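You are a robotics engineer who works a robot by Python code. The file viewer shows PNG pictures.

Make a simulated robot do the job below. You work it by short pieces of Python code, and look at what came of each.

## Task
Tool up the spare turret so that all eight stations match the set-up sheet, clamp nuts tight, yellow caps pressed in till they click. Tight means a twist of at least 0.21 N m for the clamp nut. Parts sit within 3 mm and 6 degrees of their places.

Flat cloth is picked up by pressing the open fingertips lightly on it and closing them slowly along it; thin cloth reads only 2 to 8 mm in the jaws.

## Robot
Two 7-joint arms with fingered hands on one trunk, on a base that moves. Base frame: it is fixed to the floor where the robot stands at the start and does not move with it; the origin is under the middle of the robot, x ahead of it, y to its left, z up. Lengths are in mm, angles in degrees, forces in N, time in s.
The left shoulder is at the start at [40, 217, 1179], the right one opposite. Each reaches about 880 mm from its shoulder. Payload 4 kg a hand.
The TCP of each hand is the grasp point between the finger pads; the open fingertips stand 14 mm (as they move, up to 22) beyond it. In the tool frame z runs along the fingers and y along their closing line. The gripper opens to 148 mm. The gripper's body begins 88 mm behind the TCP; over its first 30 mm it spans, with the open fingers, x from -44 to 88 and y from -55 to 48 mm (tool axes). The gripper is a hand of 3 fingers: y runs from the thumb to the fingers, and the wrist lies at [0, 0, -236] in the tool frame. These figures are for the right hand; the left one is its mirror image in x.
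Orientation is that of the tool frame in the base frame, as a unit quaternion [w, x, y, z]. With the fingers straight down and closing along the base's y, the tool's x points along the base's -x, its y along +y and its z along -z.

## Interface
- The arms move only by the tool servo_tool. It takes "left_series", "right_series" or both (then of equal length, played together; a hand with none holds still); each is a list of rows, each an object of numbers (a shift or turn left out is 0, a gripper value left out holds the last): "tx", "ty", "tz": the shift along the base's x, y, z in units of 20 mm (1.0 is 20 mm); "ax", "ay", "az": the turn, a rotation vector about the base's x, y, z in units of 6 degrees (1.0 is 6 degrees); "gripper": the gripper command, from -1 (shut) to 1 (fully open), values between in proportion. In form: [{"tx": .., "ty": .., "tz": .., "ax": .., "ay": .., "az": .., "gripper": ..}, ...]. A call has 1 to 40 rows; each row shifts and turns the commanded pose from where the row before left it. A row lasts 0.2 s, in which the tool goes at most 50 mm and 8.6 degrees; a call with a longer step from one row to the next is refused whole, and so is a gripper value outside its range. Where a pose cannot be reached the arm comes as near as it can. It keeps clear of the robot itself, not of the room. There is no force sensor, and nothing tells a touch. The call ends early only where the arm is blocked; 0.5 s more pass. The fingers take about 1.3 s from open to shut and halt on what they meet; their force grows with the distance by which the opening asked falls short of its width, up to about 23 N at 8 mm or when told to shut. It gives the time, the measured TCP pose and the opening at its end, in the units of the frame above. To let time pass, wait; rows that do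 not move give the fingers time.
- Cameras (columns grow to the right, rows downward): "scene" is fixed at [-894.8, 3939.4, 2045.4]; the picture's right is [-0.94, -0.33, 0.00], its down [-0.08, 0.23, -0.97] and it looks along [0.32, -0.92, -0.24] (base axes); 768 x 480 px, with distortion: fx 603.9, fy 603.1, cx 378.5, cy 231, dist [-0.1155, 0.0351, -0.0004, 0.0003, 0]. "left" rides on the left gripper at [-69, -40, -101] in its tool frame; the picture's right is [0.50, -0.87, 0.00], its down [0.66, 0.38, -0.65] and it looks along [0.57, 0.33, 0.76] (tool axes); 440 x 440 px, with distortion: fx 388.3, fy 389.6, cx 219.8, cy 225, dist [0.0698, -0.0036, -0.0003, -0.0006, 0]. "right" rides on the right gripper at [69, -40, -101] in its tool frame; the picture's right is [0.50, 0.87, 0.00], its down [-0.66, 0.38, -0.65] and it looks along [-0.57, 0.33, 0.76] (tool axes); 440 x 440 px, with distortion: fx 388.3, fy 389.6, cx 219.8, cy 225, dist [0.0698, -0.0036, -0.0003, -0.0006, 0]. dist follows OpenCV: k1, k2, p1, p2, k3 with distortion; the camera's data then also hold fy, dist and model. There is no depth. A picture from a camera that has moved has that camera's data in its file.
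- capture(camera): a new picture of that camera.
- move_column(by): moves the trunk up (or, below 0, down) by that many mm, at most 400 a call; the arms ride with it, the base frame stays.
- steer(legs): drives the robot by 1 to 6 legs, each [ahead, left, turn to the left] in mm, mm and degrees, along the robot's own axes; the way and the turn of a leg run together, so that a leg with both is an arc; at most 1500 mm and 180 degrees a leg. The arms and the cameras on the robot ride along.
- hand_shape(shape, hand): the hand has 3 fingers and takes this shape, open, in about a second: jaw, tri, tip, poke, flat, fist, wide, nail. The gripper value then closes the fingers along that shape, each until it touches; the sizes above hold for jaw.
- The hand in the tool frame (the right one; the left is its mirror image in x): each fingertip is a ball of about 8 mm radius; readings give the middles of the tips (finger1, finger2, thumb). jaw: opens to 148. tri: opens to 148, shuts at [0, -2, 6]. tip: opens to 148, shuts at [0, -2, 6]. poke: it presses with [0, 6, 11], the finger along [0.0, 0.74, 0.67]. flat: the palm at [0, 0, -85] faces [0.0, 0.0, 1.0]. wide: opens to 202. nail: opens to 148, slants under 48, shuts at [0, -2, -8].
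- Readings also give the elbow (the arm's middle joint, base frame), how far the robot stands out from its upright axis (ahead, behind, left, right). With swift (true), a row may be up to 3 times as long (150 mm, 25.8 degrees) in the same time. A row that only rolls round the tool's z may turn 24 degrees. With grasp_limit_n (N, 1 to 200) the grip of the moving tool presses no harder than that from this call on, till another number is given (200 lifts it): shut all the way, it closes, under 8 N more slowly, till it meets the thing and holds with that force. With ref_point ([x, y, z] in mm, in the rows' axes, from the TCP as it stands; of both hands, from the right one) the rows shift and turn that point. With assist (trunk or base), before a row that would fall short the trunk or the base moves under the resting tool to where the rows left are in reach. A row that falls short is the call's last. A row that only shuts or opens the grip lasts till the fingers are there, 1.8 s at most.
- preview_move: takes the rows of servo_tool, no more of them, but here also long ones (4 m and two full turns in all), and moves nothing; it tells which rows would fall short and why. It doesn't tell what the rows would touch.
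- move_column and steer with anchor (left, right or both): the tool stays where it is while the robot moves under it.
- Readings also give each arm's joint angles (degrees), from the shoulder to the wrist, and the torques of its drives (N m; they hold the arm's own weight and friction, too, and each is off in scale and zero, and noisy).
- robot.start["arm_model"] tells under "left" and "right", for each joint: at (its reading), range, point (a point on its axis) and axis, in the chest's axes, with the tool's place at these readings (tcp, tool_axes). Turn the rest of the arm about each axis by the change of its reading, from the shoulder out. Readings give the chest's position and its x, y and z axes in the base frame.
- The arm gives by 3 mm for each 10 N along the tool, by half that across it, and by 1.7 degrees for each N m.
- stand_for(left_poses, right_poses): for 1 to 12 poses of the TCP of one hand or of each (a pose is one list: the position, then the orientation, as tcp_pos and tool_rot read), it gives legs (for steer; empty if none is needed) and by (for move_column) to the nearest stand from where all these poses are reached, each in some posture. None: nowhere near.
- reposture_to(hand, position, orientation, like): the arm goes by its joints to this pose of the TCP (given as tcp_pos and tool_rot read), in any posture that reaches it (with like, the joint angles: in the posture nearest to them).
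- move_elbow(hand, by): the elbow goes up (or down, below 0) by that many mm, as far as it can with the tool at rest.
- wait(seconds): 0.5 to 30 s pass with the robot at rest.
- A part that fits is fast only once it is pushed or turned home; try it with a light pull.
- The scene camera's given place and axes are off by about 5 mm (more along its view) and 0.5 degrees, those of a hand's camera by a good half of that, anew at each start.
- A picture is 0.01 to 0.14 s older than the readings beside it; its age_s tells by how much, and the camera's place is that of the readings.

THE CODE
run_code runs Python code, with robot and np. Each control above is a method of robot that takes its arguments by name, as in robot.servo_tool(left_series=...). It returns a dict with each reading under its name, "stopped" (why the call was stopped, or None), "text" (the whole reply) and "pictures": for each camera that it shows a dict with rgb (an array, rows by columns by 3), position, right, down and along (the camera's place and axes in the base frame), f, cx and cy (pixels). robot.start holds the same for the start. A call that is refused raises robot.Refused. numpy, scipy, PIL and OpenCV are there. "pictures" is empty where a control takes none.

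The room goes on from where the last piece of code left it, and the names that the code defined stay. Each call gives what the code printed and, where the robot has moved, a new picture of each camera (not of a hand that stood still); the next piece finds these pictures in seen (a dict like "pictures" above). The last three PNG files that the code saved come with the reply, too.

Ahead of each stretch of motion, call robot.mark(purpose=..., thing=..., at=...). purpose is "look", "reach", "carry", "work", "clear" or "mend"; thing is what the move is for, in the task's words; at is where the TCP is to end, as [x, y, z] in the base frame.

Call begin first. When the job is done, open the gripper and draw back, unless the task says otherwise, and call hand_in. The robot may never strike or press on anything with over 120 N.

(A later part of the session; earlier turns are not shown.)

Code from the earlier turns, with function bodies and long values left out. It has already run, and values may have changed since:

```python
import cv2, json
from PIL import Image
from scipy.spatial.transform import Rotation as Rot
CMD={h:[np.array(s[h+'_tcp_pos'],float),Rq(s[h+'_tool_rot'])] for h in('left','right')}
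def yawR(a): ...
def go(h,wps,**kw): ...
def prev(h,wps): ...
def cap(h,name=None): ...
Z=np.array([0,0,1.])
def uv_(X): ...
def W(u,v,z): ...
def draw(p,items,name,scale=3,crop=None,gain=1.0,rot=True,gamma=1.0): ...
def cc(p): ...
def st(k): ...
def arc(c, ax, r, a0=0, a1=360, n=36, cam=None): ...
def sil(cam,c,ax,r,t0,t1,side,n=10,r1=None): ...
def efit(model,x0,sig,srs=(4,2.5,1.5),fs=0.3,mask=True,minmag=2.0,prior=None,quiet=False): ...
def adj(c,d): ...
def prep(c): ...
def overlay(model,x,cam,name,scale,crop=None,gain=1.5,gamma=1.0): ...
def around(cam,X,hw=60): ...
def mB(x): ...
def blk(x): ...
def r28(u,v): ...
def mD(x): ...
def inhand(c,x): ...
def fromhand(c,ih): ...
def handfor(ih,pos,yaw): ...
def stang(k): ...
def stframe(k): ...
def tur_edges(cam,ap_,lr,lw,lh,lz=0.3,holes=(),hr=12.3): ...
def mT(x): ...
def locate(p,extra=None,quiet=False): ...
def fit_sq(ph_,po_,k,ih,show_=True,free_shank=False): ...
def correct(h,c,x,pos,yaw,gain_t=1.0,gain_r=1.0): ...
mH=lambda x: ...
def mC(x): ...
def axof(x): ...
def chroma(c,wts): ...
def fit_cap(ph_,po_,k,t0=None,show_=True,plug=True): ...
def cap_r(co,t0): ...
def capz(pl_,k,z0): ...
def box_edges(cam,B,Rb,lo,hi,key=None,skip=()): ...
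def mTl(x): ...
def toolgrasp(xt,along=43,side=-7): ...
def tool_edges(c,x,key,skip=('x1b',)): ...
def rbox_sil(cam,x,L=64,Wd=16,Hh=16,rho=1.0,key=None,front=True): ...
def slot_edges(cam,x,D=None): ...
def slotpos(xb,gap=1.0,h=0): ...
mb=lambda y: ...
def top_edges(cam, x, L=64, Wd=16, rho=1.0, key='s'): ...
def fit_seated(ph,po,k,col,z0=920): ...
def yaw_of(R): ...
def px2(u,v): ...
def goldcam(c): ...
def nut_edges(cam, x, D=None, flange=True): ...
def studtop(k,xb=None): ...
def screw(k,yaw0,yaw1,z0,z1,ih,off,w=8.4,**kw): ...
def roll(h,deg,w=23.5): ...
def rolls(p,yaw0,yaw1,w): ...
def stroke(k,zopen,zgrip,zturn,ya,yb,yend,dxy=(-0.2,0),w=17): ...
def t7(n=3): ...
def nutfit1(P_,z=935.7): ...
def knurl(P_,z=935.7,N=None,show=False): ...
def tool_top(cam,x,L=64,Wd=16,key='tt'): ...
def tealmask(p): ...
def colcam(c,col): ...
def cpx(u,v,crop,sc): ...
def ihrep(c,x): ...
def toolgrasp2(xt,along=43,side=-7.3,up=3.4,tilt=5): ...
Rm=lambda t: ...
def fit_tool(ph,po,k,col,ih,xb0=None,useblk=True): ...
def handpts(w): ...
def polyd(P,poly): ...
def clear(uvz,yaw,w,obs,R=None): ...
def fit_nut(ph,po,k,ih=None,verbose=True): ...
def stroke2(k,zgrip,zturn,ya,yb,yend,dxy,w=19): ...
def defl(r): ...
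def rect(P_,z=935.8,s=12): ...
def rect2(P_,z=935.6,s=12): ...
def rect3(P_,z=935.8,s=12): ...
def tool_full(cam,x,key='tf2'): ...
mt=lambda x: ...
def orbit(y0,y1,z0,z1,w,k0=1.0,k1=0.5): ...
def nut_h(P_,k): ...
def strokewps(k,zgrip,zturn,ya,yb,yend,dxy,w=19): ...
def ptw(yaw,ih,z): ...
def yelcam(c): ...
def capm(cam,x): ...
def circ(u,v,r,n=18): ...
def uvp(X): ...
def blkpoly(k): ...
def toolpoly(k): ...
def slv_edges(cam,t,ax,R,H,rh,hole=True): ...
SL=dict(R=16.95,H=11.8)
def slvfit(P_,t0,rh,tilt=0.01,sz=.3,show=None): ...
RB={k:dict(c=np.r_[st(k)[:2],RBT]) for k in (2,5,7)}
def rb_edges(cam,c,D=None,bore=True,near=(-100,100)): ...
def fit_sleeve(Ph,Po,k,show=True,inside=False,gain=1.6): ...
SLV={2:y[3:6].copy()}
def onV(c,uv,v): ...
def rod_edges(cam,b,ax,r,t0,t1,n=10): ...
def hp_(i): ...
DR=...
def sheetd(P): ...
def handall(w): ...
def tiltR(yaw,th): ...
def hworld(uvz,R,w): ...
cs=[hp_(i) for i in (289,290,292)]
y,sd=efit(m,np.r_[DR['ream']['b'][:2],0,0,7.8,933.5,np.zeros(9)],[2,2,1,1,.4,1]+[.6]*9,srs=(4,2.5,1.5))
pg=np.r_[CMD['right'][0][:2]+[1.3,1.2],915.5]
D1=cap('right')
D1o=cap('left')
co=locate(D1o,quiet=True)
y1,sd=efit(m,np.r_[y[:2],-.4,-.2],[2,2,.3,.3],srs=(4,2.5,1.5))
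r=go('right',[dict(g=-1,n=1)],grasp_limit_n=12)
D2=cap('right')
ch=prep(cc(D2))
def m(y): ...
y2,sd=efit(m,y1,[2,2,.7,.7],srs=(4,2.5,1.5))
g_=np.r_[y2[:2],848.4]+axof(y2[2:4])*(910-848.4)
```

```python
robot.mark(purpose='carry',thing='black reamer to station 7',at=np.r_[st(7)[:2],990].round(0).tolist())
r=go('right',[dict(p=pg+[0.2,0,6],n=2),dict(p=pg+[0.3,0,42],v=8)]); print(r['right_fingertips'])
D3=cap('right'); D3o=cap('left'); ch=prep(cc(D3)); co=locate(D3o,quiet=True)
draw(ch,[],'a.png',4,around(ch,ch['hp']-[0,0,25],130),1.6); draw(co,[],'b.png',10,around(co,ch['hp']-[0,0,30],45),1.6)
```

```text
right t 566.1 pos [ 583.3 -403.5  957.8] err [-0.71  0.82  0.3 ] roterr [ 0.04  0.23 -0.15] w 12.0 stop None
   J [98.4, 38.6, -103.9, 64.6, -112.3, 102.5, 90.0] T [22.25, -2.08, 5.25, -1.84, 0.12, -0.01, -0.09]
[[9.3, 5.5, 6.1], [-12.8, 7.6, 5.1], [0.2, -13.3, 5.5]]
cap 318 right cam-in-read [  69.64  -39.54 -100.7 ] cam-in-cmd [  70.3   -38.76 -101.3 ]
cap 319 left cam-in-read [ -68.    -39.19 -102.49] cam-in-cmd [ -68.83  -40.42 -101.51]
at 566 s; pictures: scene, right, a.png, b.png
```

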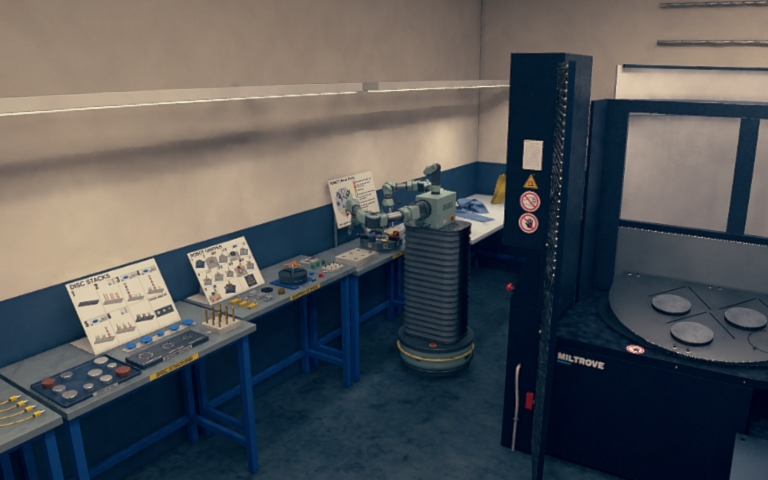

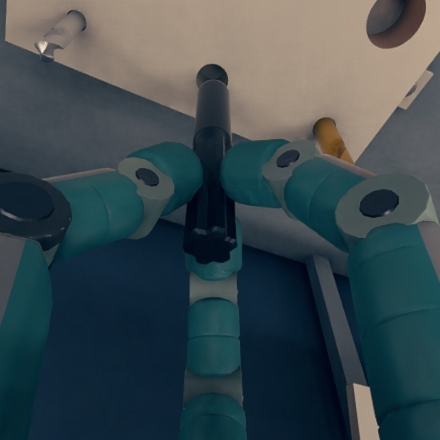

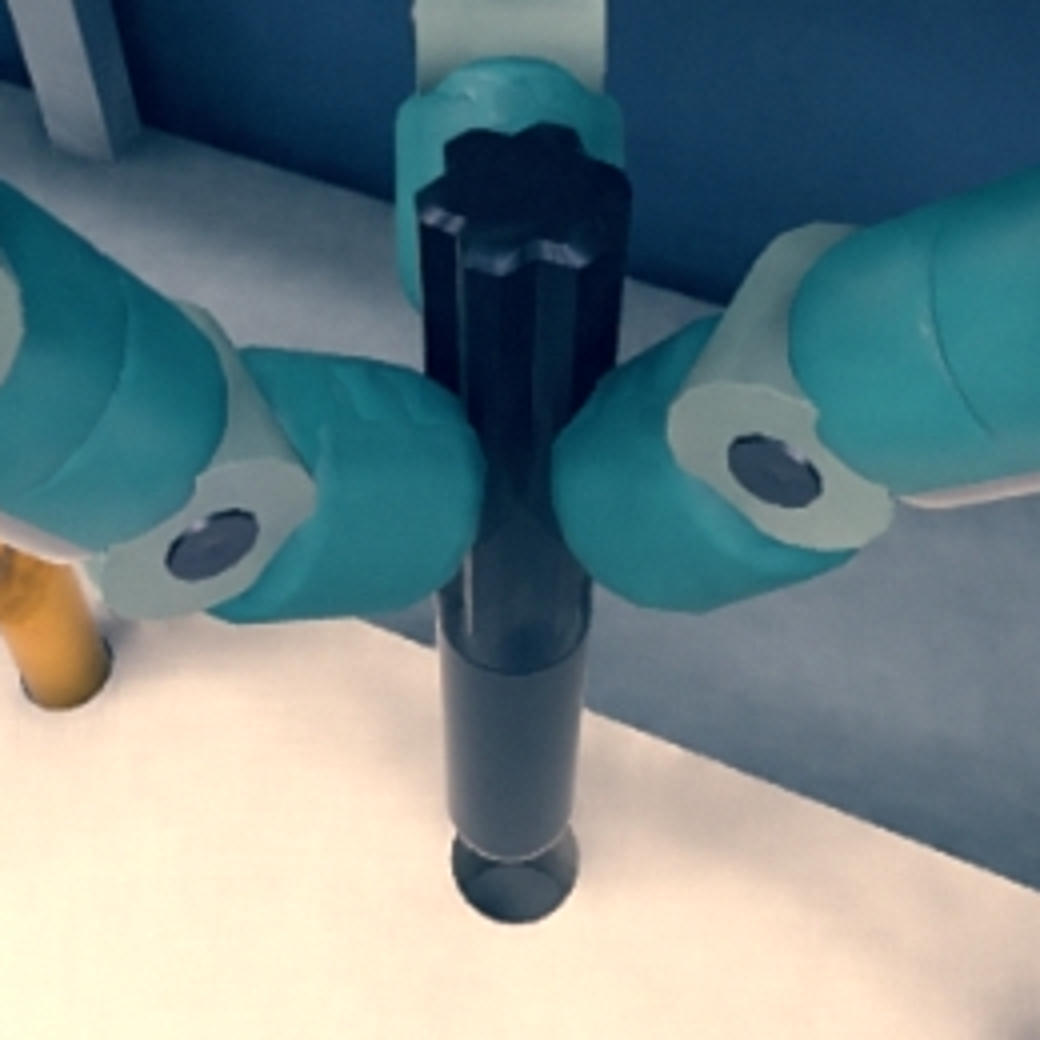

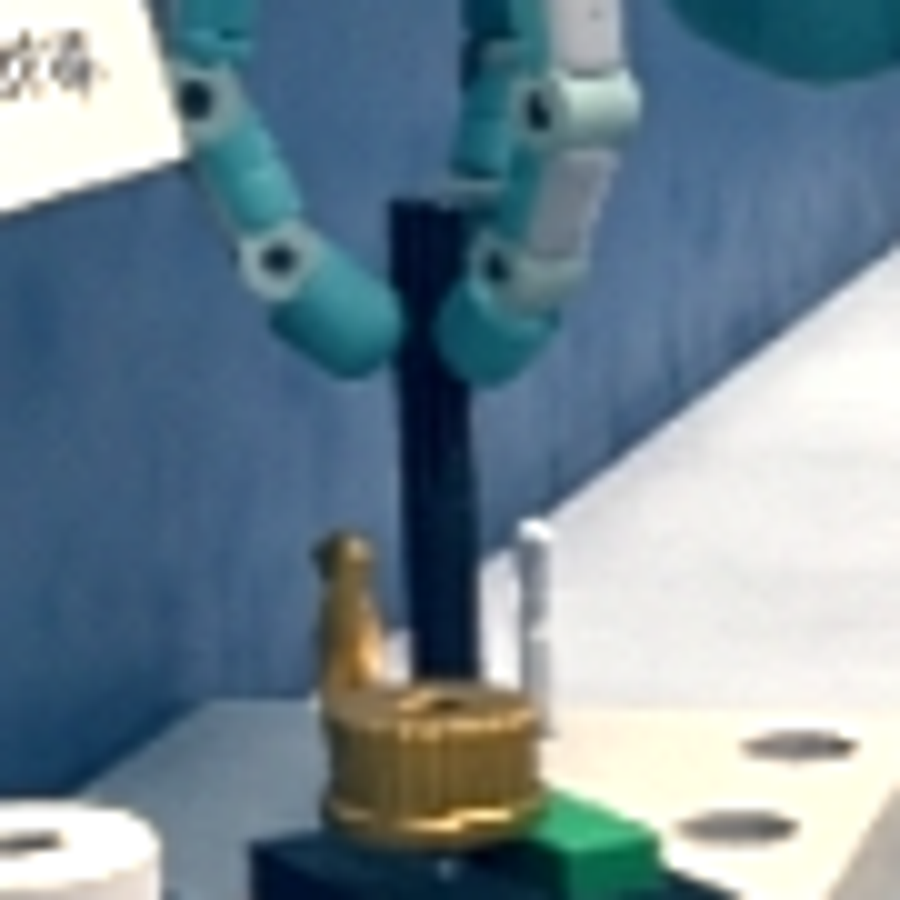

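```python
def m(y):
    ax=axof(y[3:5]); b=y[:3]
    return rod_edges(ch,b,ax,7.86,2,105,40)+[(ch,arc(b,ax,7.7,-75,75,14,cam=ch))]+rod_edges(co,b,ax,7.3,25,70,8)
y,sd=efit(m,[582.8,-404.3,865,.5,.2],[2,2,6,1,1],srs=(5,2.5,1.5)); print(y,sd); IHB=ch['hR'].inv().apply(y[:3]-ch['hp']); print('bottom in hand',IHB)
overlay(m,y,ch,'c.png',4,around(ch,ch['hp']-[0,0,25],130),1.6)
R2=yawR(-20); ph=SLV[7]+[0.8,0.2,12]-R2.apply(IHB)
wps=[dict(p=W(640,-262,968),v=14),dict(p=W(590,-240,995),v=30),dict(p=W(530,-90,1038),v=38),dict(p=W(513,150,1050),v=38),dict(p=ph+[-1,-4,6],v=14),dict(p=ph,v=6)]
rr=prev('right',wps); print(ph)
```

```text
fit n/med [(25, -0.19, 0.19), (22, 0.27, 0.27), (12, -0.01, 0.17), (8, 0.68, 0.68), (8, 0.93, 0.93)]
[ 584.99 -403.25  862.36    0.11   -0.04] [0.5  0.08 1.38 0.4  0.07]
bottom in hand [-1.93  0.88 95.33]
22 every row is in reach
right fingertips at the last pose, as now bent (base frame): [[531.0, 75.0, 1038.0], [553.0, 68.0, 1039.0], [534.0, 53.0, 1038.0]]
[ 538.89   65.64 1043.56]
at 566 s; pictures: scene, c.png
```

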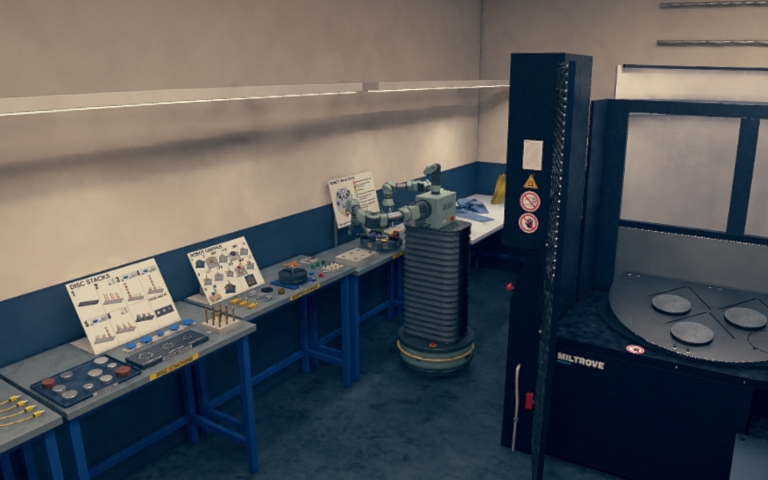

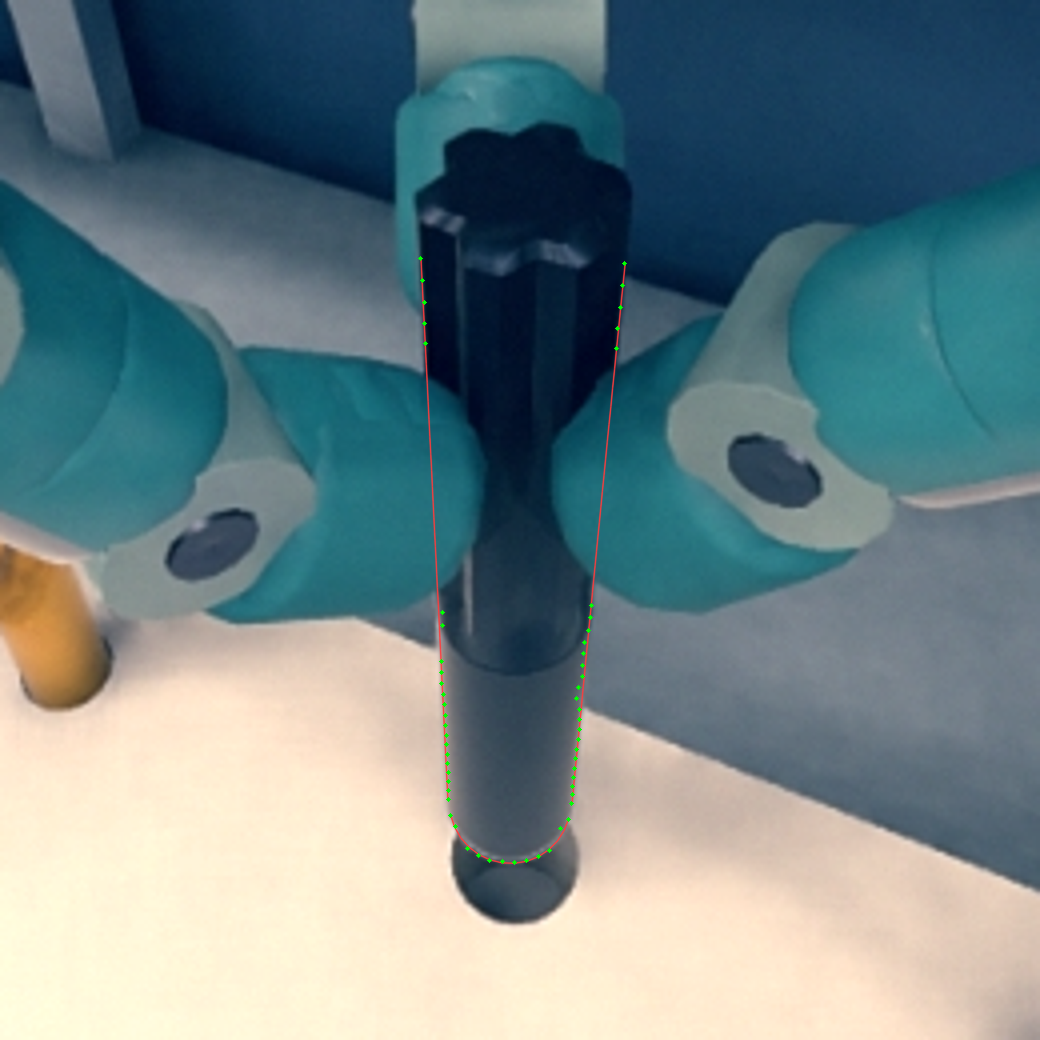

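```python
r=go('right',wps); print(r['right_fingertips'])
Ph=cap('right'); Po=cap('left')
HR={2:4.1,5:6.1,7:8.1}
def fit_drill(Ph,Po,k,D,show=True,gain=1.6,inside=False,tilt0=None,up=None):
    ch=locate(Ph,quiet=True); co=locate(Po,quiet=True); rr_=D['r']; shank=D.get('shank',36)
    def m(y):
        t=y[:3]; b=y[3:6]; ax=axof(y[6:8])
        out=[(ch,arc(t-Z*.3,Z,SL['R'],60,150,12,cam=ch)),(ch,arc(t-Z*.3,Z,SL['R'],210,300,12,cam=ch)),(ch,arc(t-Z*.5,Z,SL['R'],-50,50,14,cam=ch)),(ch,arc(t-Z*(SL['H']-.2),Z,SL['R'],-50,50,14,cam=ch))]
        out+=[(co,sil(co,t,Z,SL['R'],-10,-2,s,6)) for s in (1,-1)]+[(co,arc(t-Z*SL['H'],Z,SL['R'],-50,50,8,cam=co))]
        out+=[(co,sil(co,np.r_[t[:2]+RB[k]['c'][:2]-SLV[k][:2],t[2]-12.2],Z,24,-18,-4,s,6)) for s in (1,-1)]
        lo=max(2,t[2]+6-b[2]) if inside else 2
        hi=max(shank,lo+6)
        out+=rod_edges(ch,b,ax,rr_,lo,hi,14)+rod_edges(co,b,ax,rr_,lo,hi,14)
        if up: out+=rod_edges(ch,b,ax,rr_,up[0],up[1],6)+rod_edges(co,b,ax,rr_,hi+2,up[0]-30,10)
        if not inside: out+=[(ch,arc(b+ax*.6,ax,rr_-.1,-70,70,12,cam=ch)),(co,arc(b,ax,rr_-.8,-55,55,8,cam=co))]
        return out
    b0=ch['hp']+ch['hR'].apply(IHB); a0=ch['hR'].apply(IHA); t0=np.degrees(a0[:2]/a0[2]) if tilt0 is None else tilt0
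    y0=np.r_[SLV[k],b0,t0]
    y,sd=efit(m,y0,[.5,.5,.3,2,2,.3 if inside else 3,1.5,1.5],srs=(5,3,1.5),quiet=not show)
    ih=ch['hR'].inv().apply(y[3:6]-ch['hp']); ia=ch['hR'].inv().apply(axof(y[6:8]))
    print('sleeve moved',y[:3]-SLV[k],'tilt',y[6:8],'sd',sd.round(2)); print('bottom-sleeve',y[3:6]-y[:3],'bottom in hand',ih,'hand-cmd',ch['hp']-Ph['cmd'][0])
    if show:
        overlay(m,y,ch,'a.png',4,around(ch,y[:3]+[0,0,45],125),gain); overlay(m,y,co,'b.png',8 if k!=7 else 5,around(co,y[:3]+[0,0,35],60 if k!=7 else 95),gain)
    fit_drill.last=(m,y,ch,co)
    return y,y[3:6]-y[:3],ih,ia
IHA=np.array([0,0,-1.]); DR['ream']['shank']=36
y,d,ih,ia=fit_drill(Ph,Po,7,DR['ream'],up=(95,106))
```

```text
right t 571.6 pos [ 538.3   66.7 1044.3] err [-0.59  1.06  0.74] roterr [ 0.06  0.34 -0.15] w 12.0 stop None
   J [104.1, -4.4, -90.0, 78.4, -112.6, 111.9, 143.5] T [19.94, 1.93, 6.2, -1.56, 0.09, -0.12, -0.02]
[[9.3, 5.5, 6.1], [-12.8, 7.6, 5.1], [-0.1, -13.1, 5.1]]
cap 320 right cam-in-read [ 70.65 -39.66 -99.04] cam-in-cmd [  71.09  -38.58 -100.24]
cap 321 left cam-in-read [ -68.05  -39.21 -102.41] cam-in-cmd [ -69.27  -40.86 -101.53]
  fit n/med [(12, -0.14, 0.32), (10, -0.03, 0.15), (14, 0.0, 0.08), (14, -0.1, 0.1), (6, 0.12, 0.13), (6, -0.03, 0.19), (7, -0.44, 0.44), (6, -0.77, 0.77), (6, 0.34, 0.34), (14, -0.32, 0.32), (13, 0.25, 0.25), (14, -0.9, 0.9), (14, 0.24, 0.29), (6, 0.0, 0.03), (6, -0.02, 0.09), (10, -0.24, 0.24), (10, 0.53, 0.53), (10, 0.06, 0.11), (8, -0.05, 0.13)]
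sleeve moved [-0.15 -0.13  0.36] tilt [0.75 0.12] sd [0.06 0.06 0.16 0.1  0.07 0.16 0.16 0.05]
bottom-sleeve [-1.44  0.77 15.39] bottom in hand [-1.33  0.71 91.72] hand-cmd [-1.26  0.5   0.15]
at 572 s; pictures: scene, right, a.png, b.png
```

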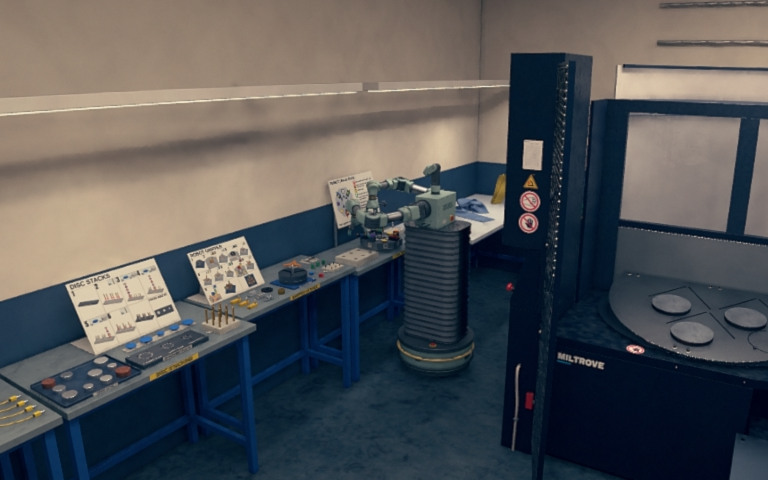

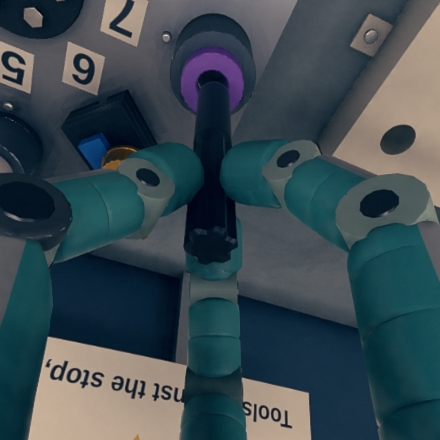

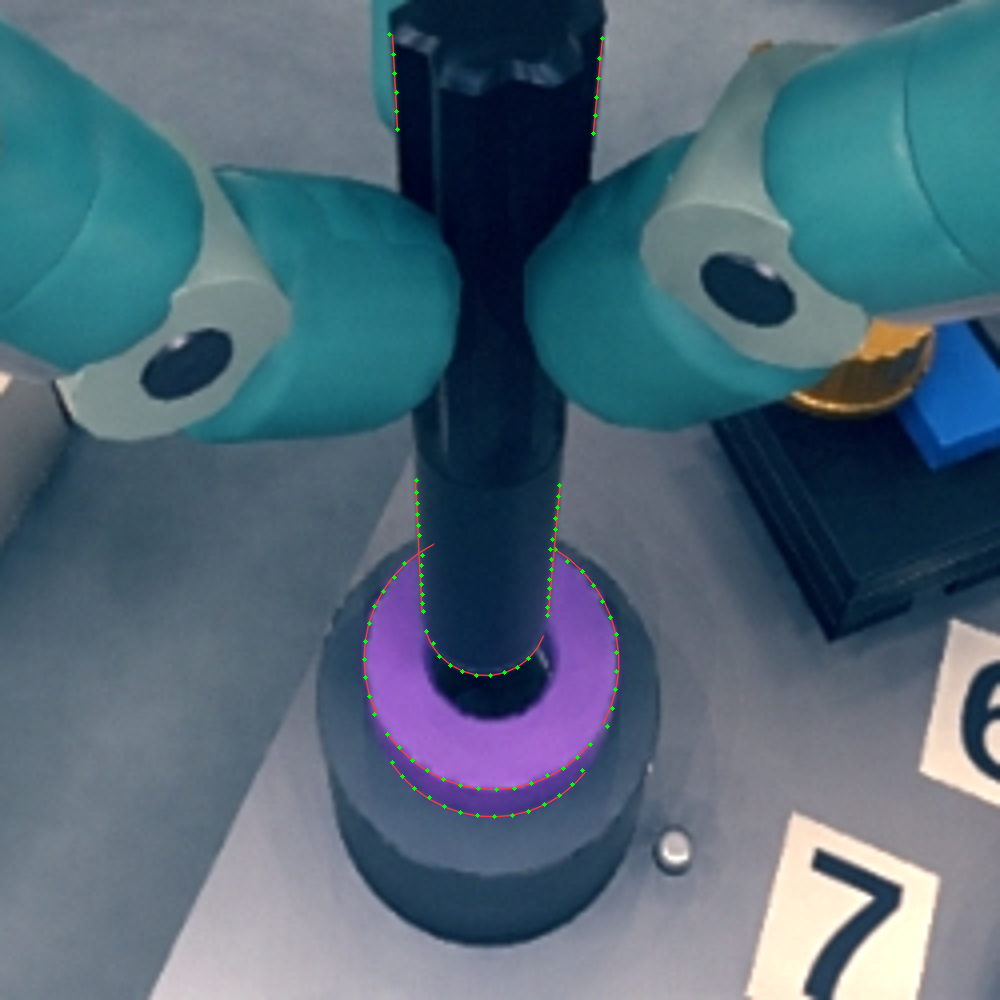

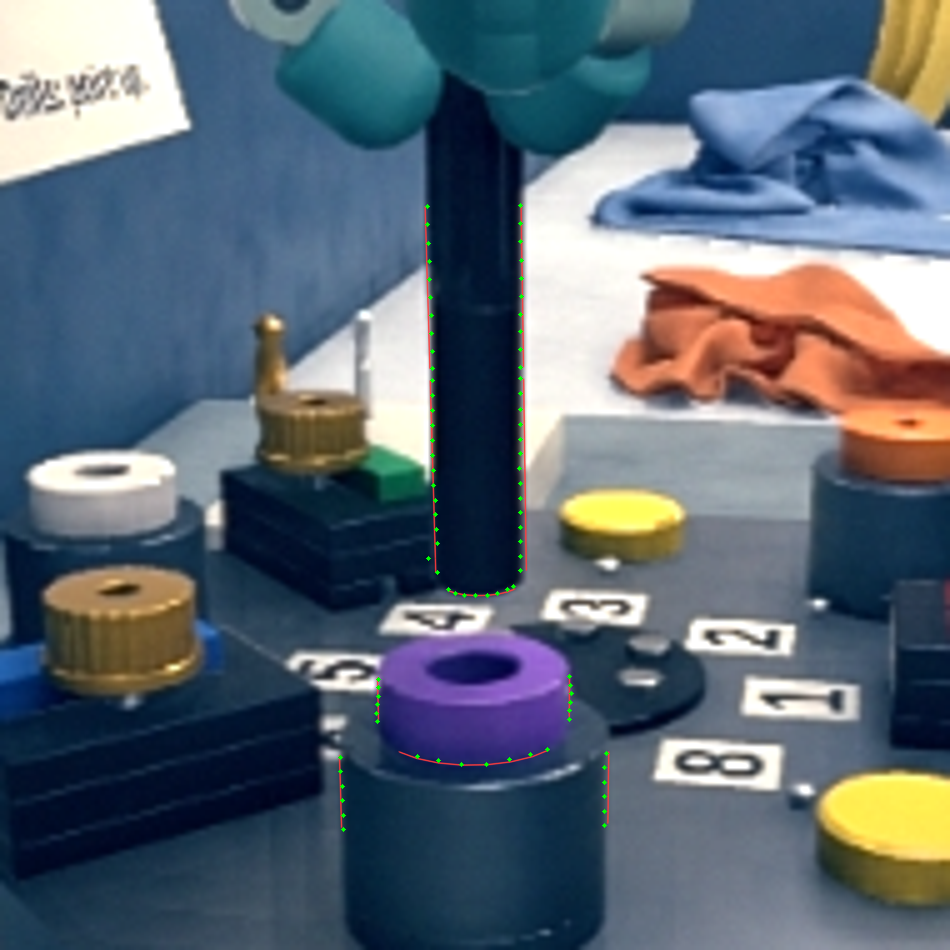

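```python
def correct(y,d,h,gain=0.85,gt=0.9):
    # turn the hand so that the rod stands upright, and bring its lower end to h over the bore
    p,R=CMD['right']; dR=Rot.from_rotvec(np.array([y[7],-y[6],0])*gt,degrees=True)
    off=R.apply(IHB); d2=d+dR.apply(off)-off
    return dict(p=p+[-d2[0]*gain,-d2[1]*gain,h-d2[2]],R=dR*R)
IHB=ih.copy(); IHA=ia.copy()
r=go('right',[dict(correct(y,d,3.0),n=4)])
Ph=cap('right'); Po=cap('left'); y,d,ih,ia=fit_drill(Ph,Po,7,DR['ream'],up=(95,106))
```

```text
right t 572.9 pos [ 538.2   64.4 1032.7] err [-1.   -0.43  1.55] roterr [ 0.02  0.07 -0.17] w 12.0 stop None
   J [102.7, -3.7, -90.2, 80.3, -113.8, 110.4, 145.4] T [19.47, 1.88, 6.63, -1.47, 0.0, -0.16, -0.02]
cap 322 right cam-in-read [ 71.03 -39.71 -98.88] cam-in-cmd [  71.79  -40.22 -100.54]
cap 323 left cam-in-read [ -68.44  -38.2  -101.94] cam-in-cmd [ -69.27  -40.29 -101.71]
  fit n/med [(9, 0.0, 0.47), (11, 0.01, 0.17), (14, 0.17, 0.21), (14, -0.17, 0.17), (6, -0.02, 0.12), (6, -0.12, 0.19), (7, -0.41, 0.41), (6, -0.89, 0.89), (6, 0.19, 0.19), (13, -0.87, 0.87), (11, 0.06, 0.11), (13, -1.05, 1.05), (14, 0.07, 0.29), (6, 0.02, 0.03), (6, -0.02, 0.03), (10, -0.37, 0.37), (10, 0.33, 0.33), (8, 0.24, 0.24), (8, -0.02, 0.12)]
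sleeve moved [-0.22 -0.1   0.35] tilt [0.1  0.09] sd [0.06 0.06 0.17 0.12 0.08 0.16 0.19 0.05]
bottom-sleeve [-0.26 -0.87 -1.34] bottom in hand [-1.25  0.39 96.14] hand-cmd [-1.74 -0.36  0.21]
at 573 s; pictures: scene, right, a.png, b.png
```

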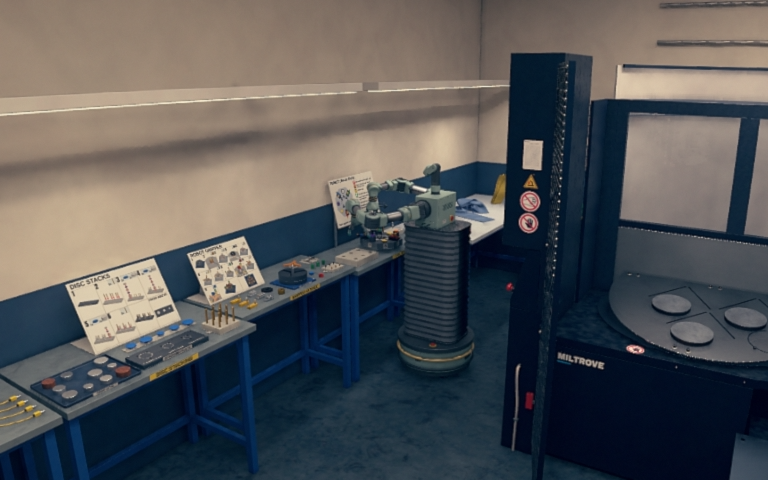

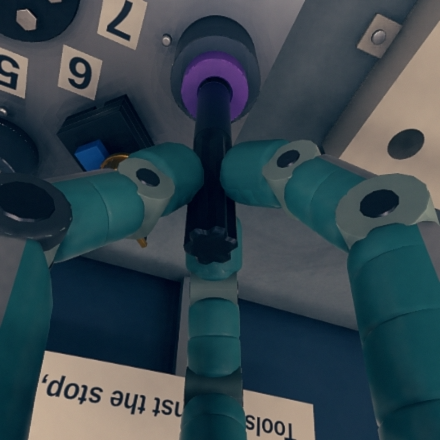

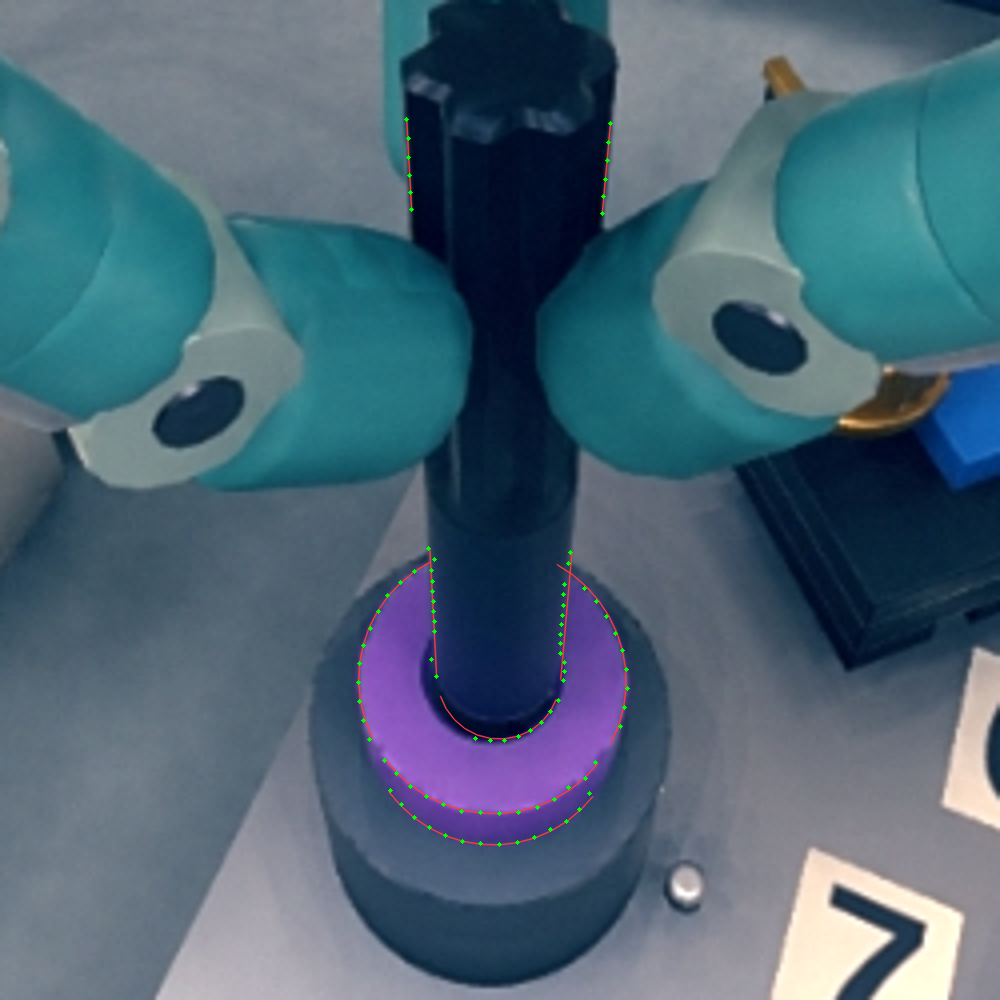

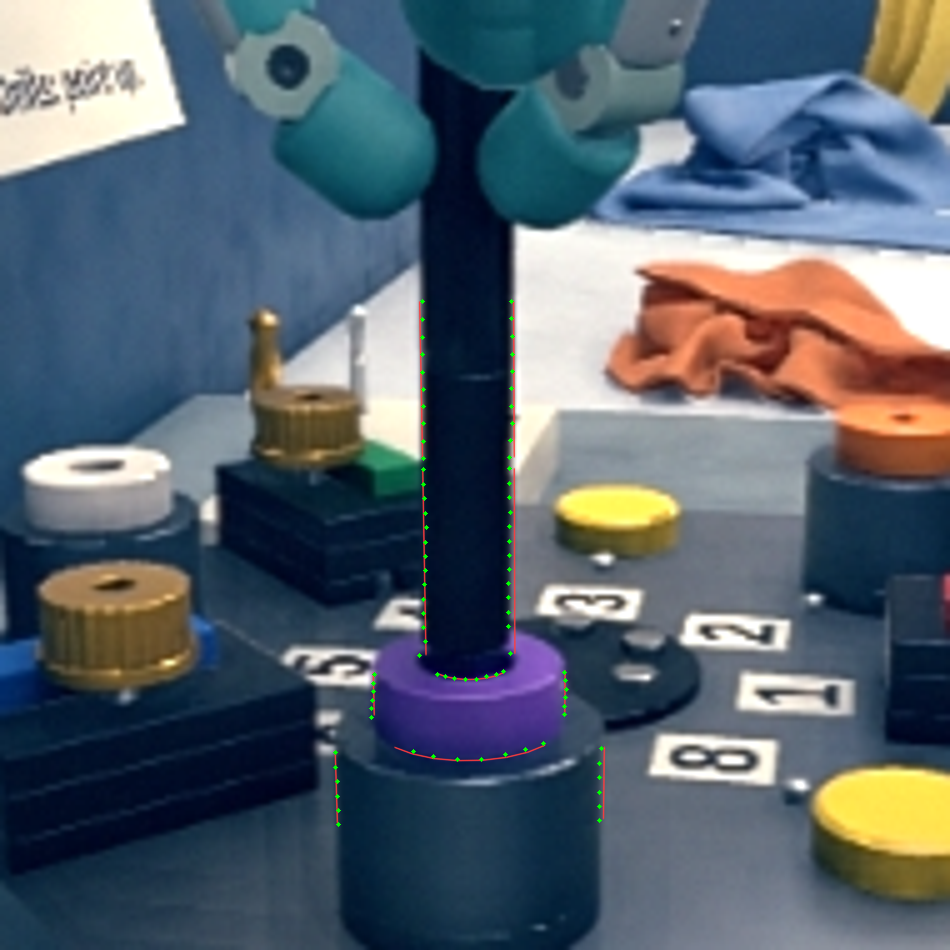

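```python
IHA=ia.copy()
p3=CMD['right'][0]+[0.3,0.8,0]
r=go('right',[dict(p=p3+[0,0,-0.8],n=2),dict(p=p3+[0,0,-10],n=5)]); print(r['right_fingertips'])
Ph=cap('right'); Po=cap('left'); y,d,ih,ia=fit_drill(Ph,Po,7,DR['ream'],up=(95,106),inside=True)
```

```text
right t 574.6 pos [ 539.1   64.3 1022.6] err [-0.4  -1.33  1.45] roterr [ 0.02  0.07 -0.28] w 11.9 stop None
   J [101.6, -3.7, -90.6, 80.7, -114.4, 109.5, 146.2] T [19.62, 0.79, 6.1, -1.47, -0.01, -0.2, 0.0]
[[9.3, 5.5, 6.1], [-12.7, 7.4, 5.9], [-0.1, -13.1, 5.1]]
cap 324 right cam-in-read [ 70.61 -38.45 -98.77] cam-in-cmd [  70.58  -39.46 -100.33]
cap 325 left cam-in-read [ -68.44  -38.2  -101.94] cam-in-cmd [ -69.19  -40.26 -101.66]
  fit n/med [(9, -0.03, 0.19), (10, -0.05, 0.15), (14, 0.14, 0.15), (14, -0.26, 0.26), (6, 0.11, 0.26), (6, 0.05, 0.17), (7, -0.21, 0.21), (6, -0.77, 0.77), (6, 0.29, 0.29), (14, -0.74, 0.78), (12, 0.18, 0.18), (14, -0.04, 0.04), (6, 0.9, 0.9), (6, -0.07, 0.07), (6, 0.28, 0.3), (10, -0.06, 0.12), (10, 0.9, 0.9)]
sleeve moved [-0.1  -0.05  0.39] tilt [-0.53  0.04] sd [0.06 0.06 0.15 0.17 0.1  0.3  0.24 0.07]
bottom-sleeve [ 0.86 -0.23 -7.28] bottom in hand [-1.82  0.77 91.72] hand-cmd [-1.29 -0.64 -0.11]
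at 575 s; pictures: scene, right, a.png, b.png
```

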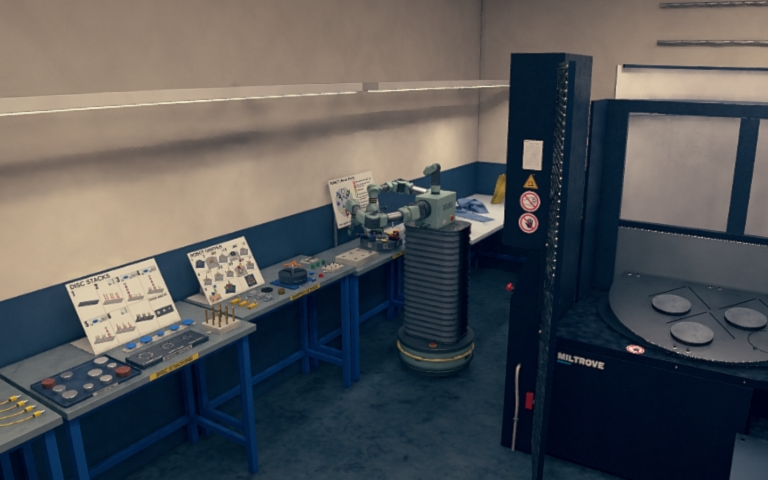

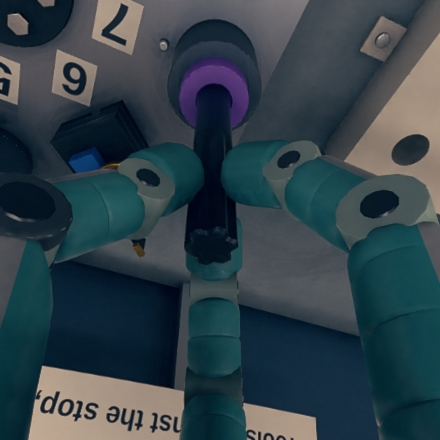

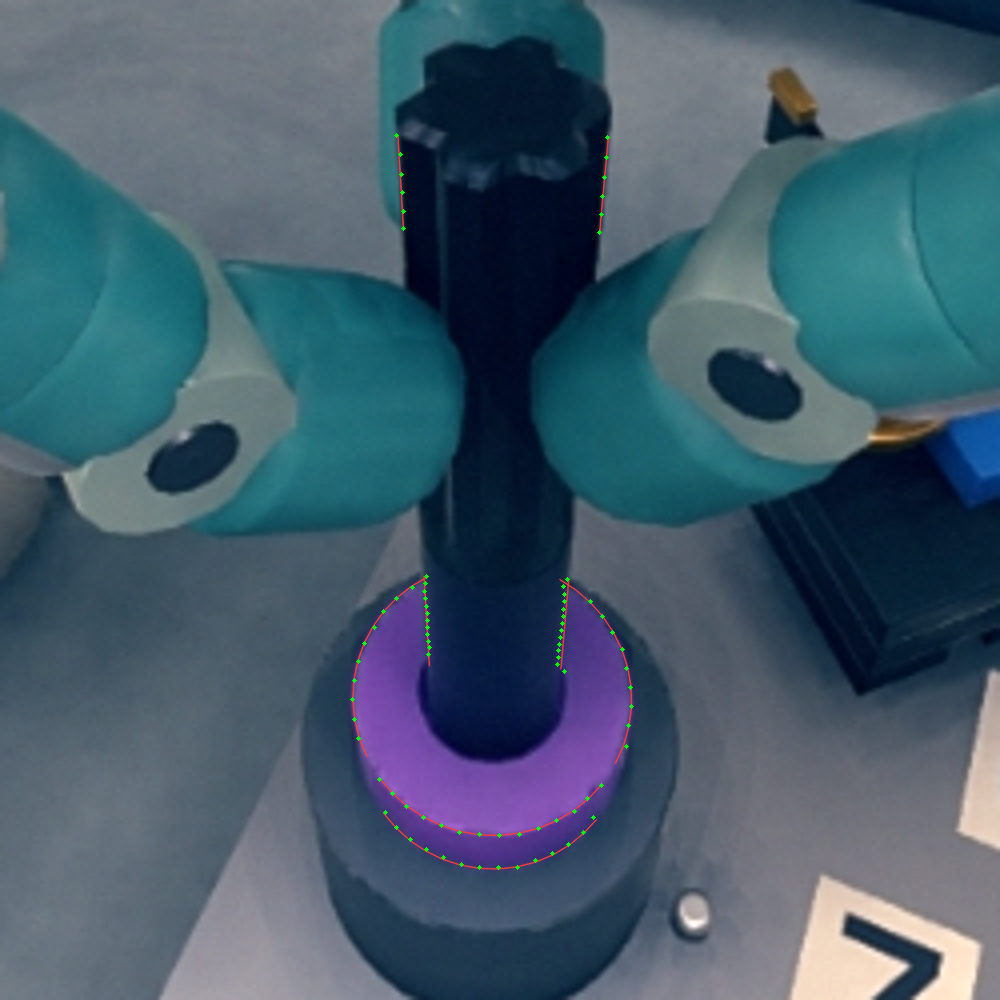

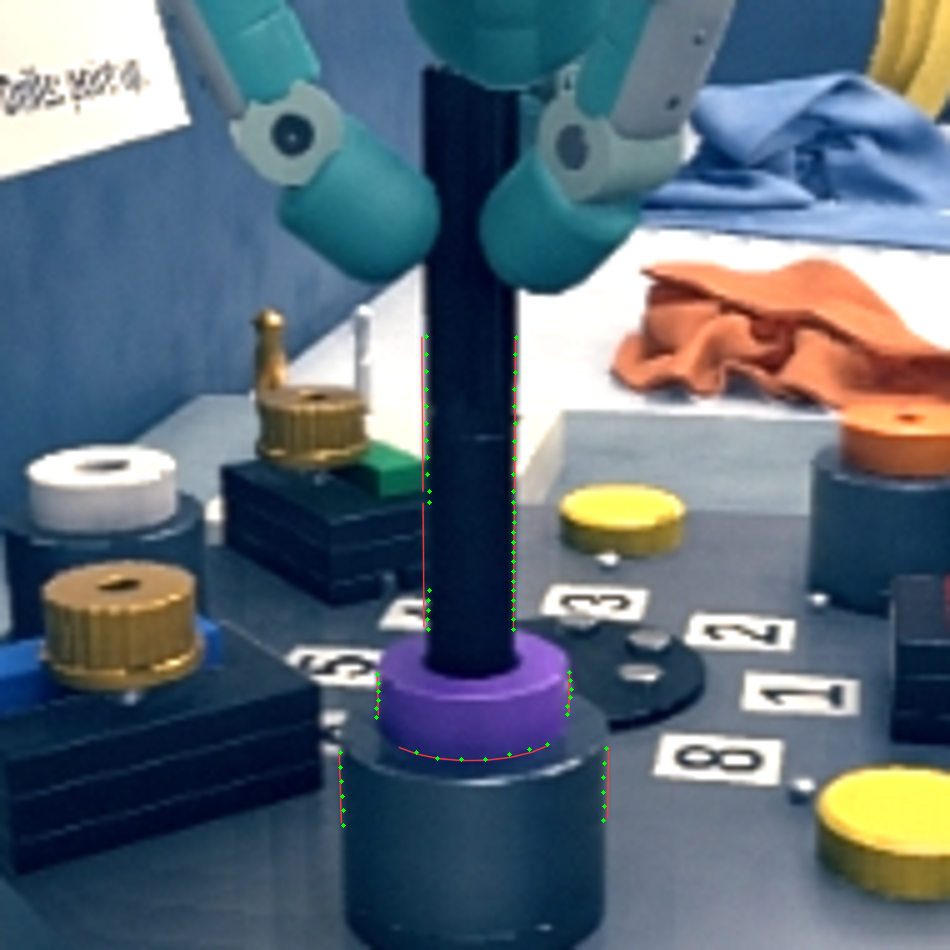

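```python
Pprev=Ph
def topslip(Pa,Pb,crop=(175,215,250,280)):
    a=Pa['rgb'].astype(np.float32).mean(2); b=Pb['rgb'].astype(np.float32).mean(2); x0,y0,x1,y1=crop
    (dx,dy),q=cv2.phaseCorrelate(a[y0:y1,x0:x1].astype(np.float64),b[y0:y1,x0:x1].astype(np.float64)); return round(dx,2),round(dy,2),round(q,2)
p4=CMD['right'][0]+[0.3,0.1,-24]
r=go('right',[dict(p=p4+[0,0,6],v=5),dict(p=p4,n=3)]); print(r['right_fingertips'])
Ph=cap('right'); Po=cap('left'); ch=locate(Ph); print('slip',topslip(Pprev,Ph),'depth',SLV[7][2]-(ch['hp'][2]-91.7))
co=locate(Po,quiet=True); draw(co,[],'b.png',5,around(co,SLV[7]+[0,0,35],95),1.6)
Image.fromarray(np.hstack([draw(P_,[],None,3,(130,20,300,300),1.8) for P_ in (Pprev,Ph)])).save('a.png')
```

```text
right t 576.3 pos [539.7  65.2 998. ] err [-0.1  -0.53  0.85] roterr [ 0.02  0.07 -0.28] w 11.9 stop None
   J [99.1, -3.7, -91.6, 81.4, -115.8, 107.6, 147.7] T [19.77, 1.38, 6.06, -1.15, -0.01, -0.21, -0.02]
[[9.3, 5.5, 6.1], [-12.7, 7.4, 5.9], [-0.1, -13.1, 5.1]]
cap 326 right cam-in-read [ 70.14 -39.44 -98.77] cam-in-cmd [ 70.11 -39.61 -99.72]
cap 327 left cam-in-read [ -68.44  -38.2  -101.94] cam-in-cmd [ -69.19  -40.26 -101.66]
locate right [-0.79, -0.29, 0.14, -0.05, 0.06, -0.04] sd [0.24, 0.23, 0.25] n 46 hand-cmd [-1.37 -0.21 -0.15]
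slip (0.67, 0.08, 0.9) depth 30.93379067095168
at 576 s; pictures: scene, right, b.png, a.png
```

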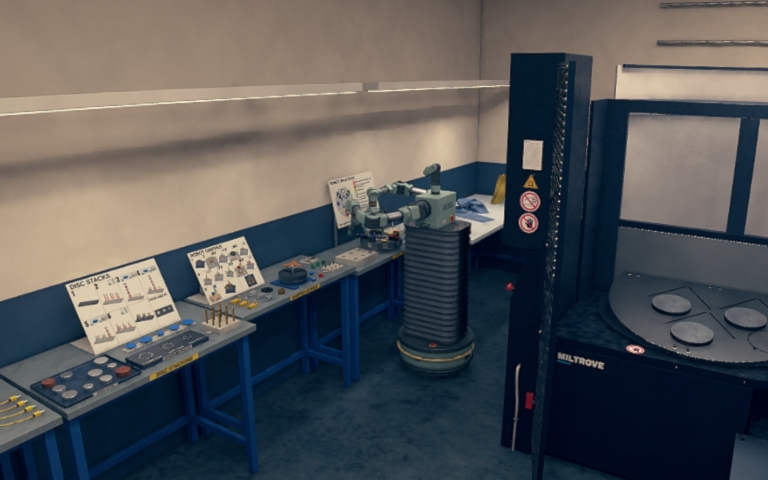

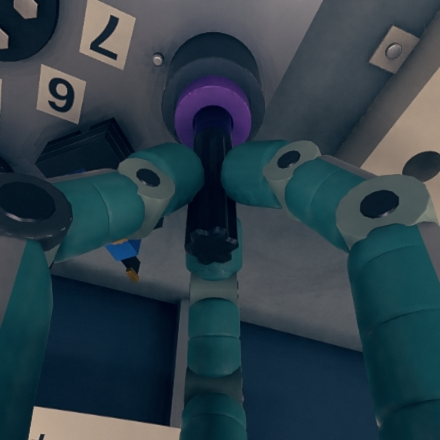

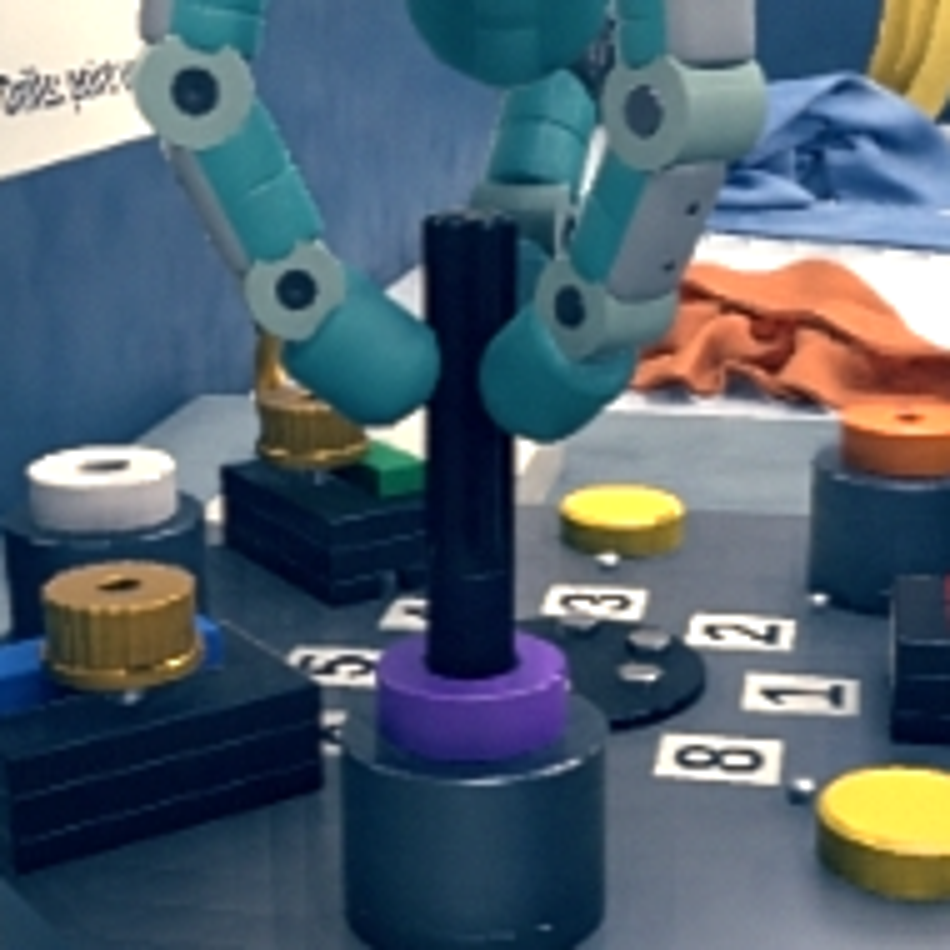

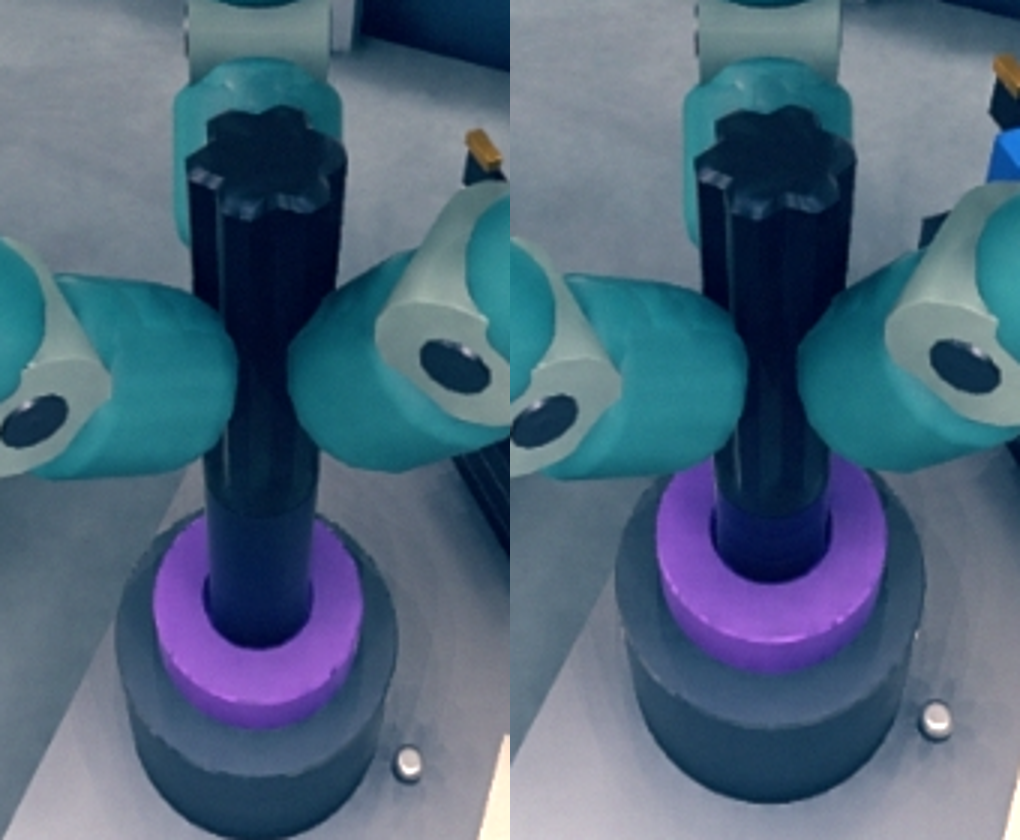

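```python
def feed(dz,k,n=3,L=None,crop=(175,215,250,280)):
    global Ph,Po
    Pa=Ph; r=go('right',[dict(p=CMD['right'][0]+[0,0,-dz],n=n)])
    Ph=cap('right'); Po=cap('left'); ch=locate(Ph); print('slip',topslip(Pa,Ph,crop),'depth',SLV[k][2]-(ch['hp'][2]-IHB[2]))
    co=locate(Po,quiet=True); draw(co,[],'b.png',5 if k==7 else 8,around(co,SLV[k]+[0,0,35],95 if k==7 else 60),1.6)
    Image.fromarray(np.hstack([draw(P_,[],None,3,(130,20,300,300),1.8) for P_ in (Pa,Ph)])).save('a.png')
    return r,ch
r,ch=feed(7,7)
```

```text
right t 577.2 pos [538.8  65.4 990.2] err [-1.   -0.33  0.05] roterr [ 0.02  0.07 -0.28] w 11.9 stop None
   J [98.3, -3.5, -91.9, 81.9, -116.3, 107.1, 148.2] T [19.73, 1.19, 6.42, -1.04, -0.01, -0.16, -0.01]
cap 328 right cam-in-read [ 69.15 -40.36 -99.87] cam-in-cmd [  70.05  -40.65 -100.03]
cap 329 left cam-in-read [ -68.51  -38.23 -102.  ] cam-in-cmd [ -69.27  -40.29 -101.71]
locate right [-0.86, -0.37, 0.47, -0.06, 0.06, -0.05] sd [0.23, 0.22, 0.23] n 49 hand-cmd [-2.04 -0.66 -0.06]
slip (0.52, -0.31, 0.97) depth 37.8667862096172
at 577 s; pictures: scene, right, b.png, a.png
```

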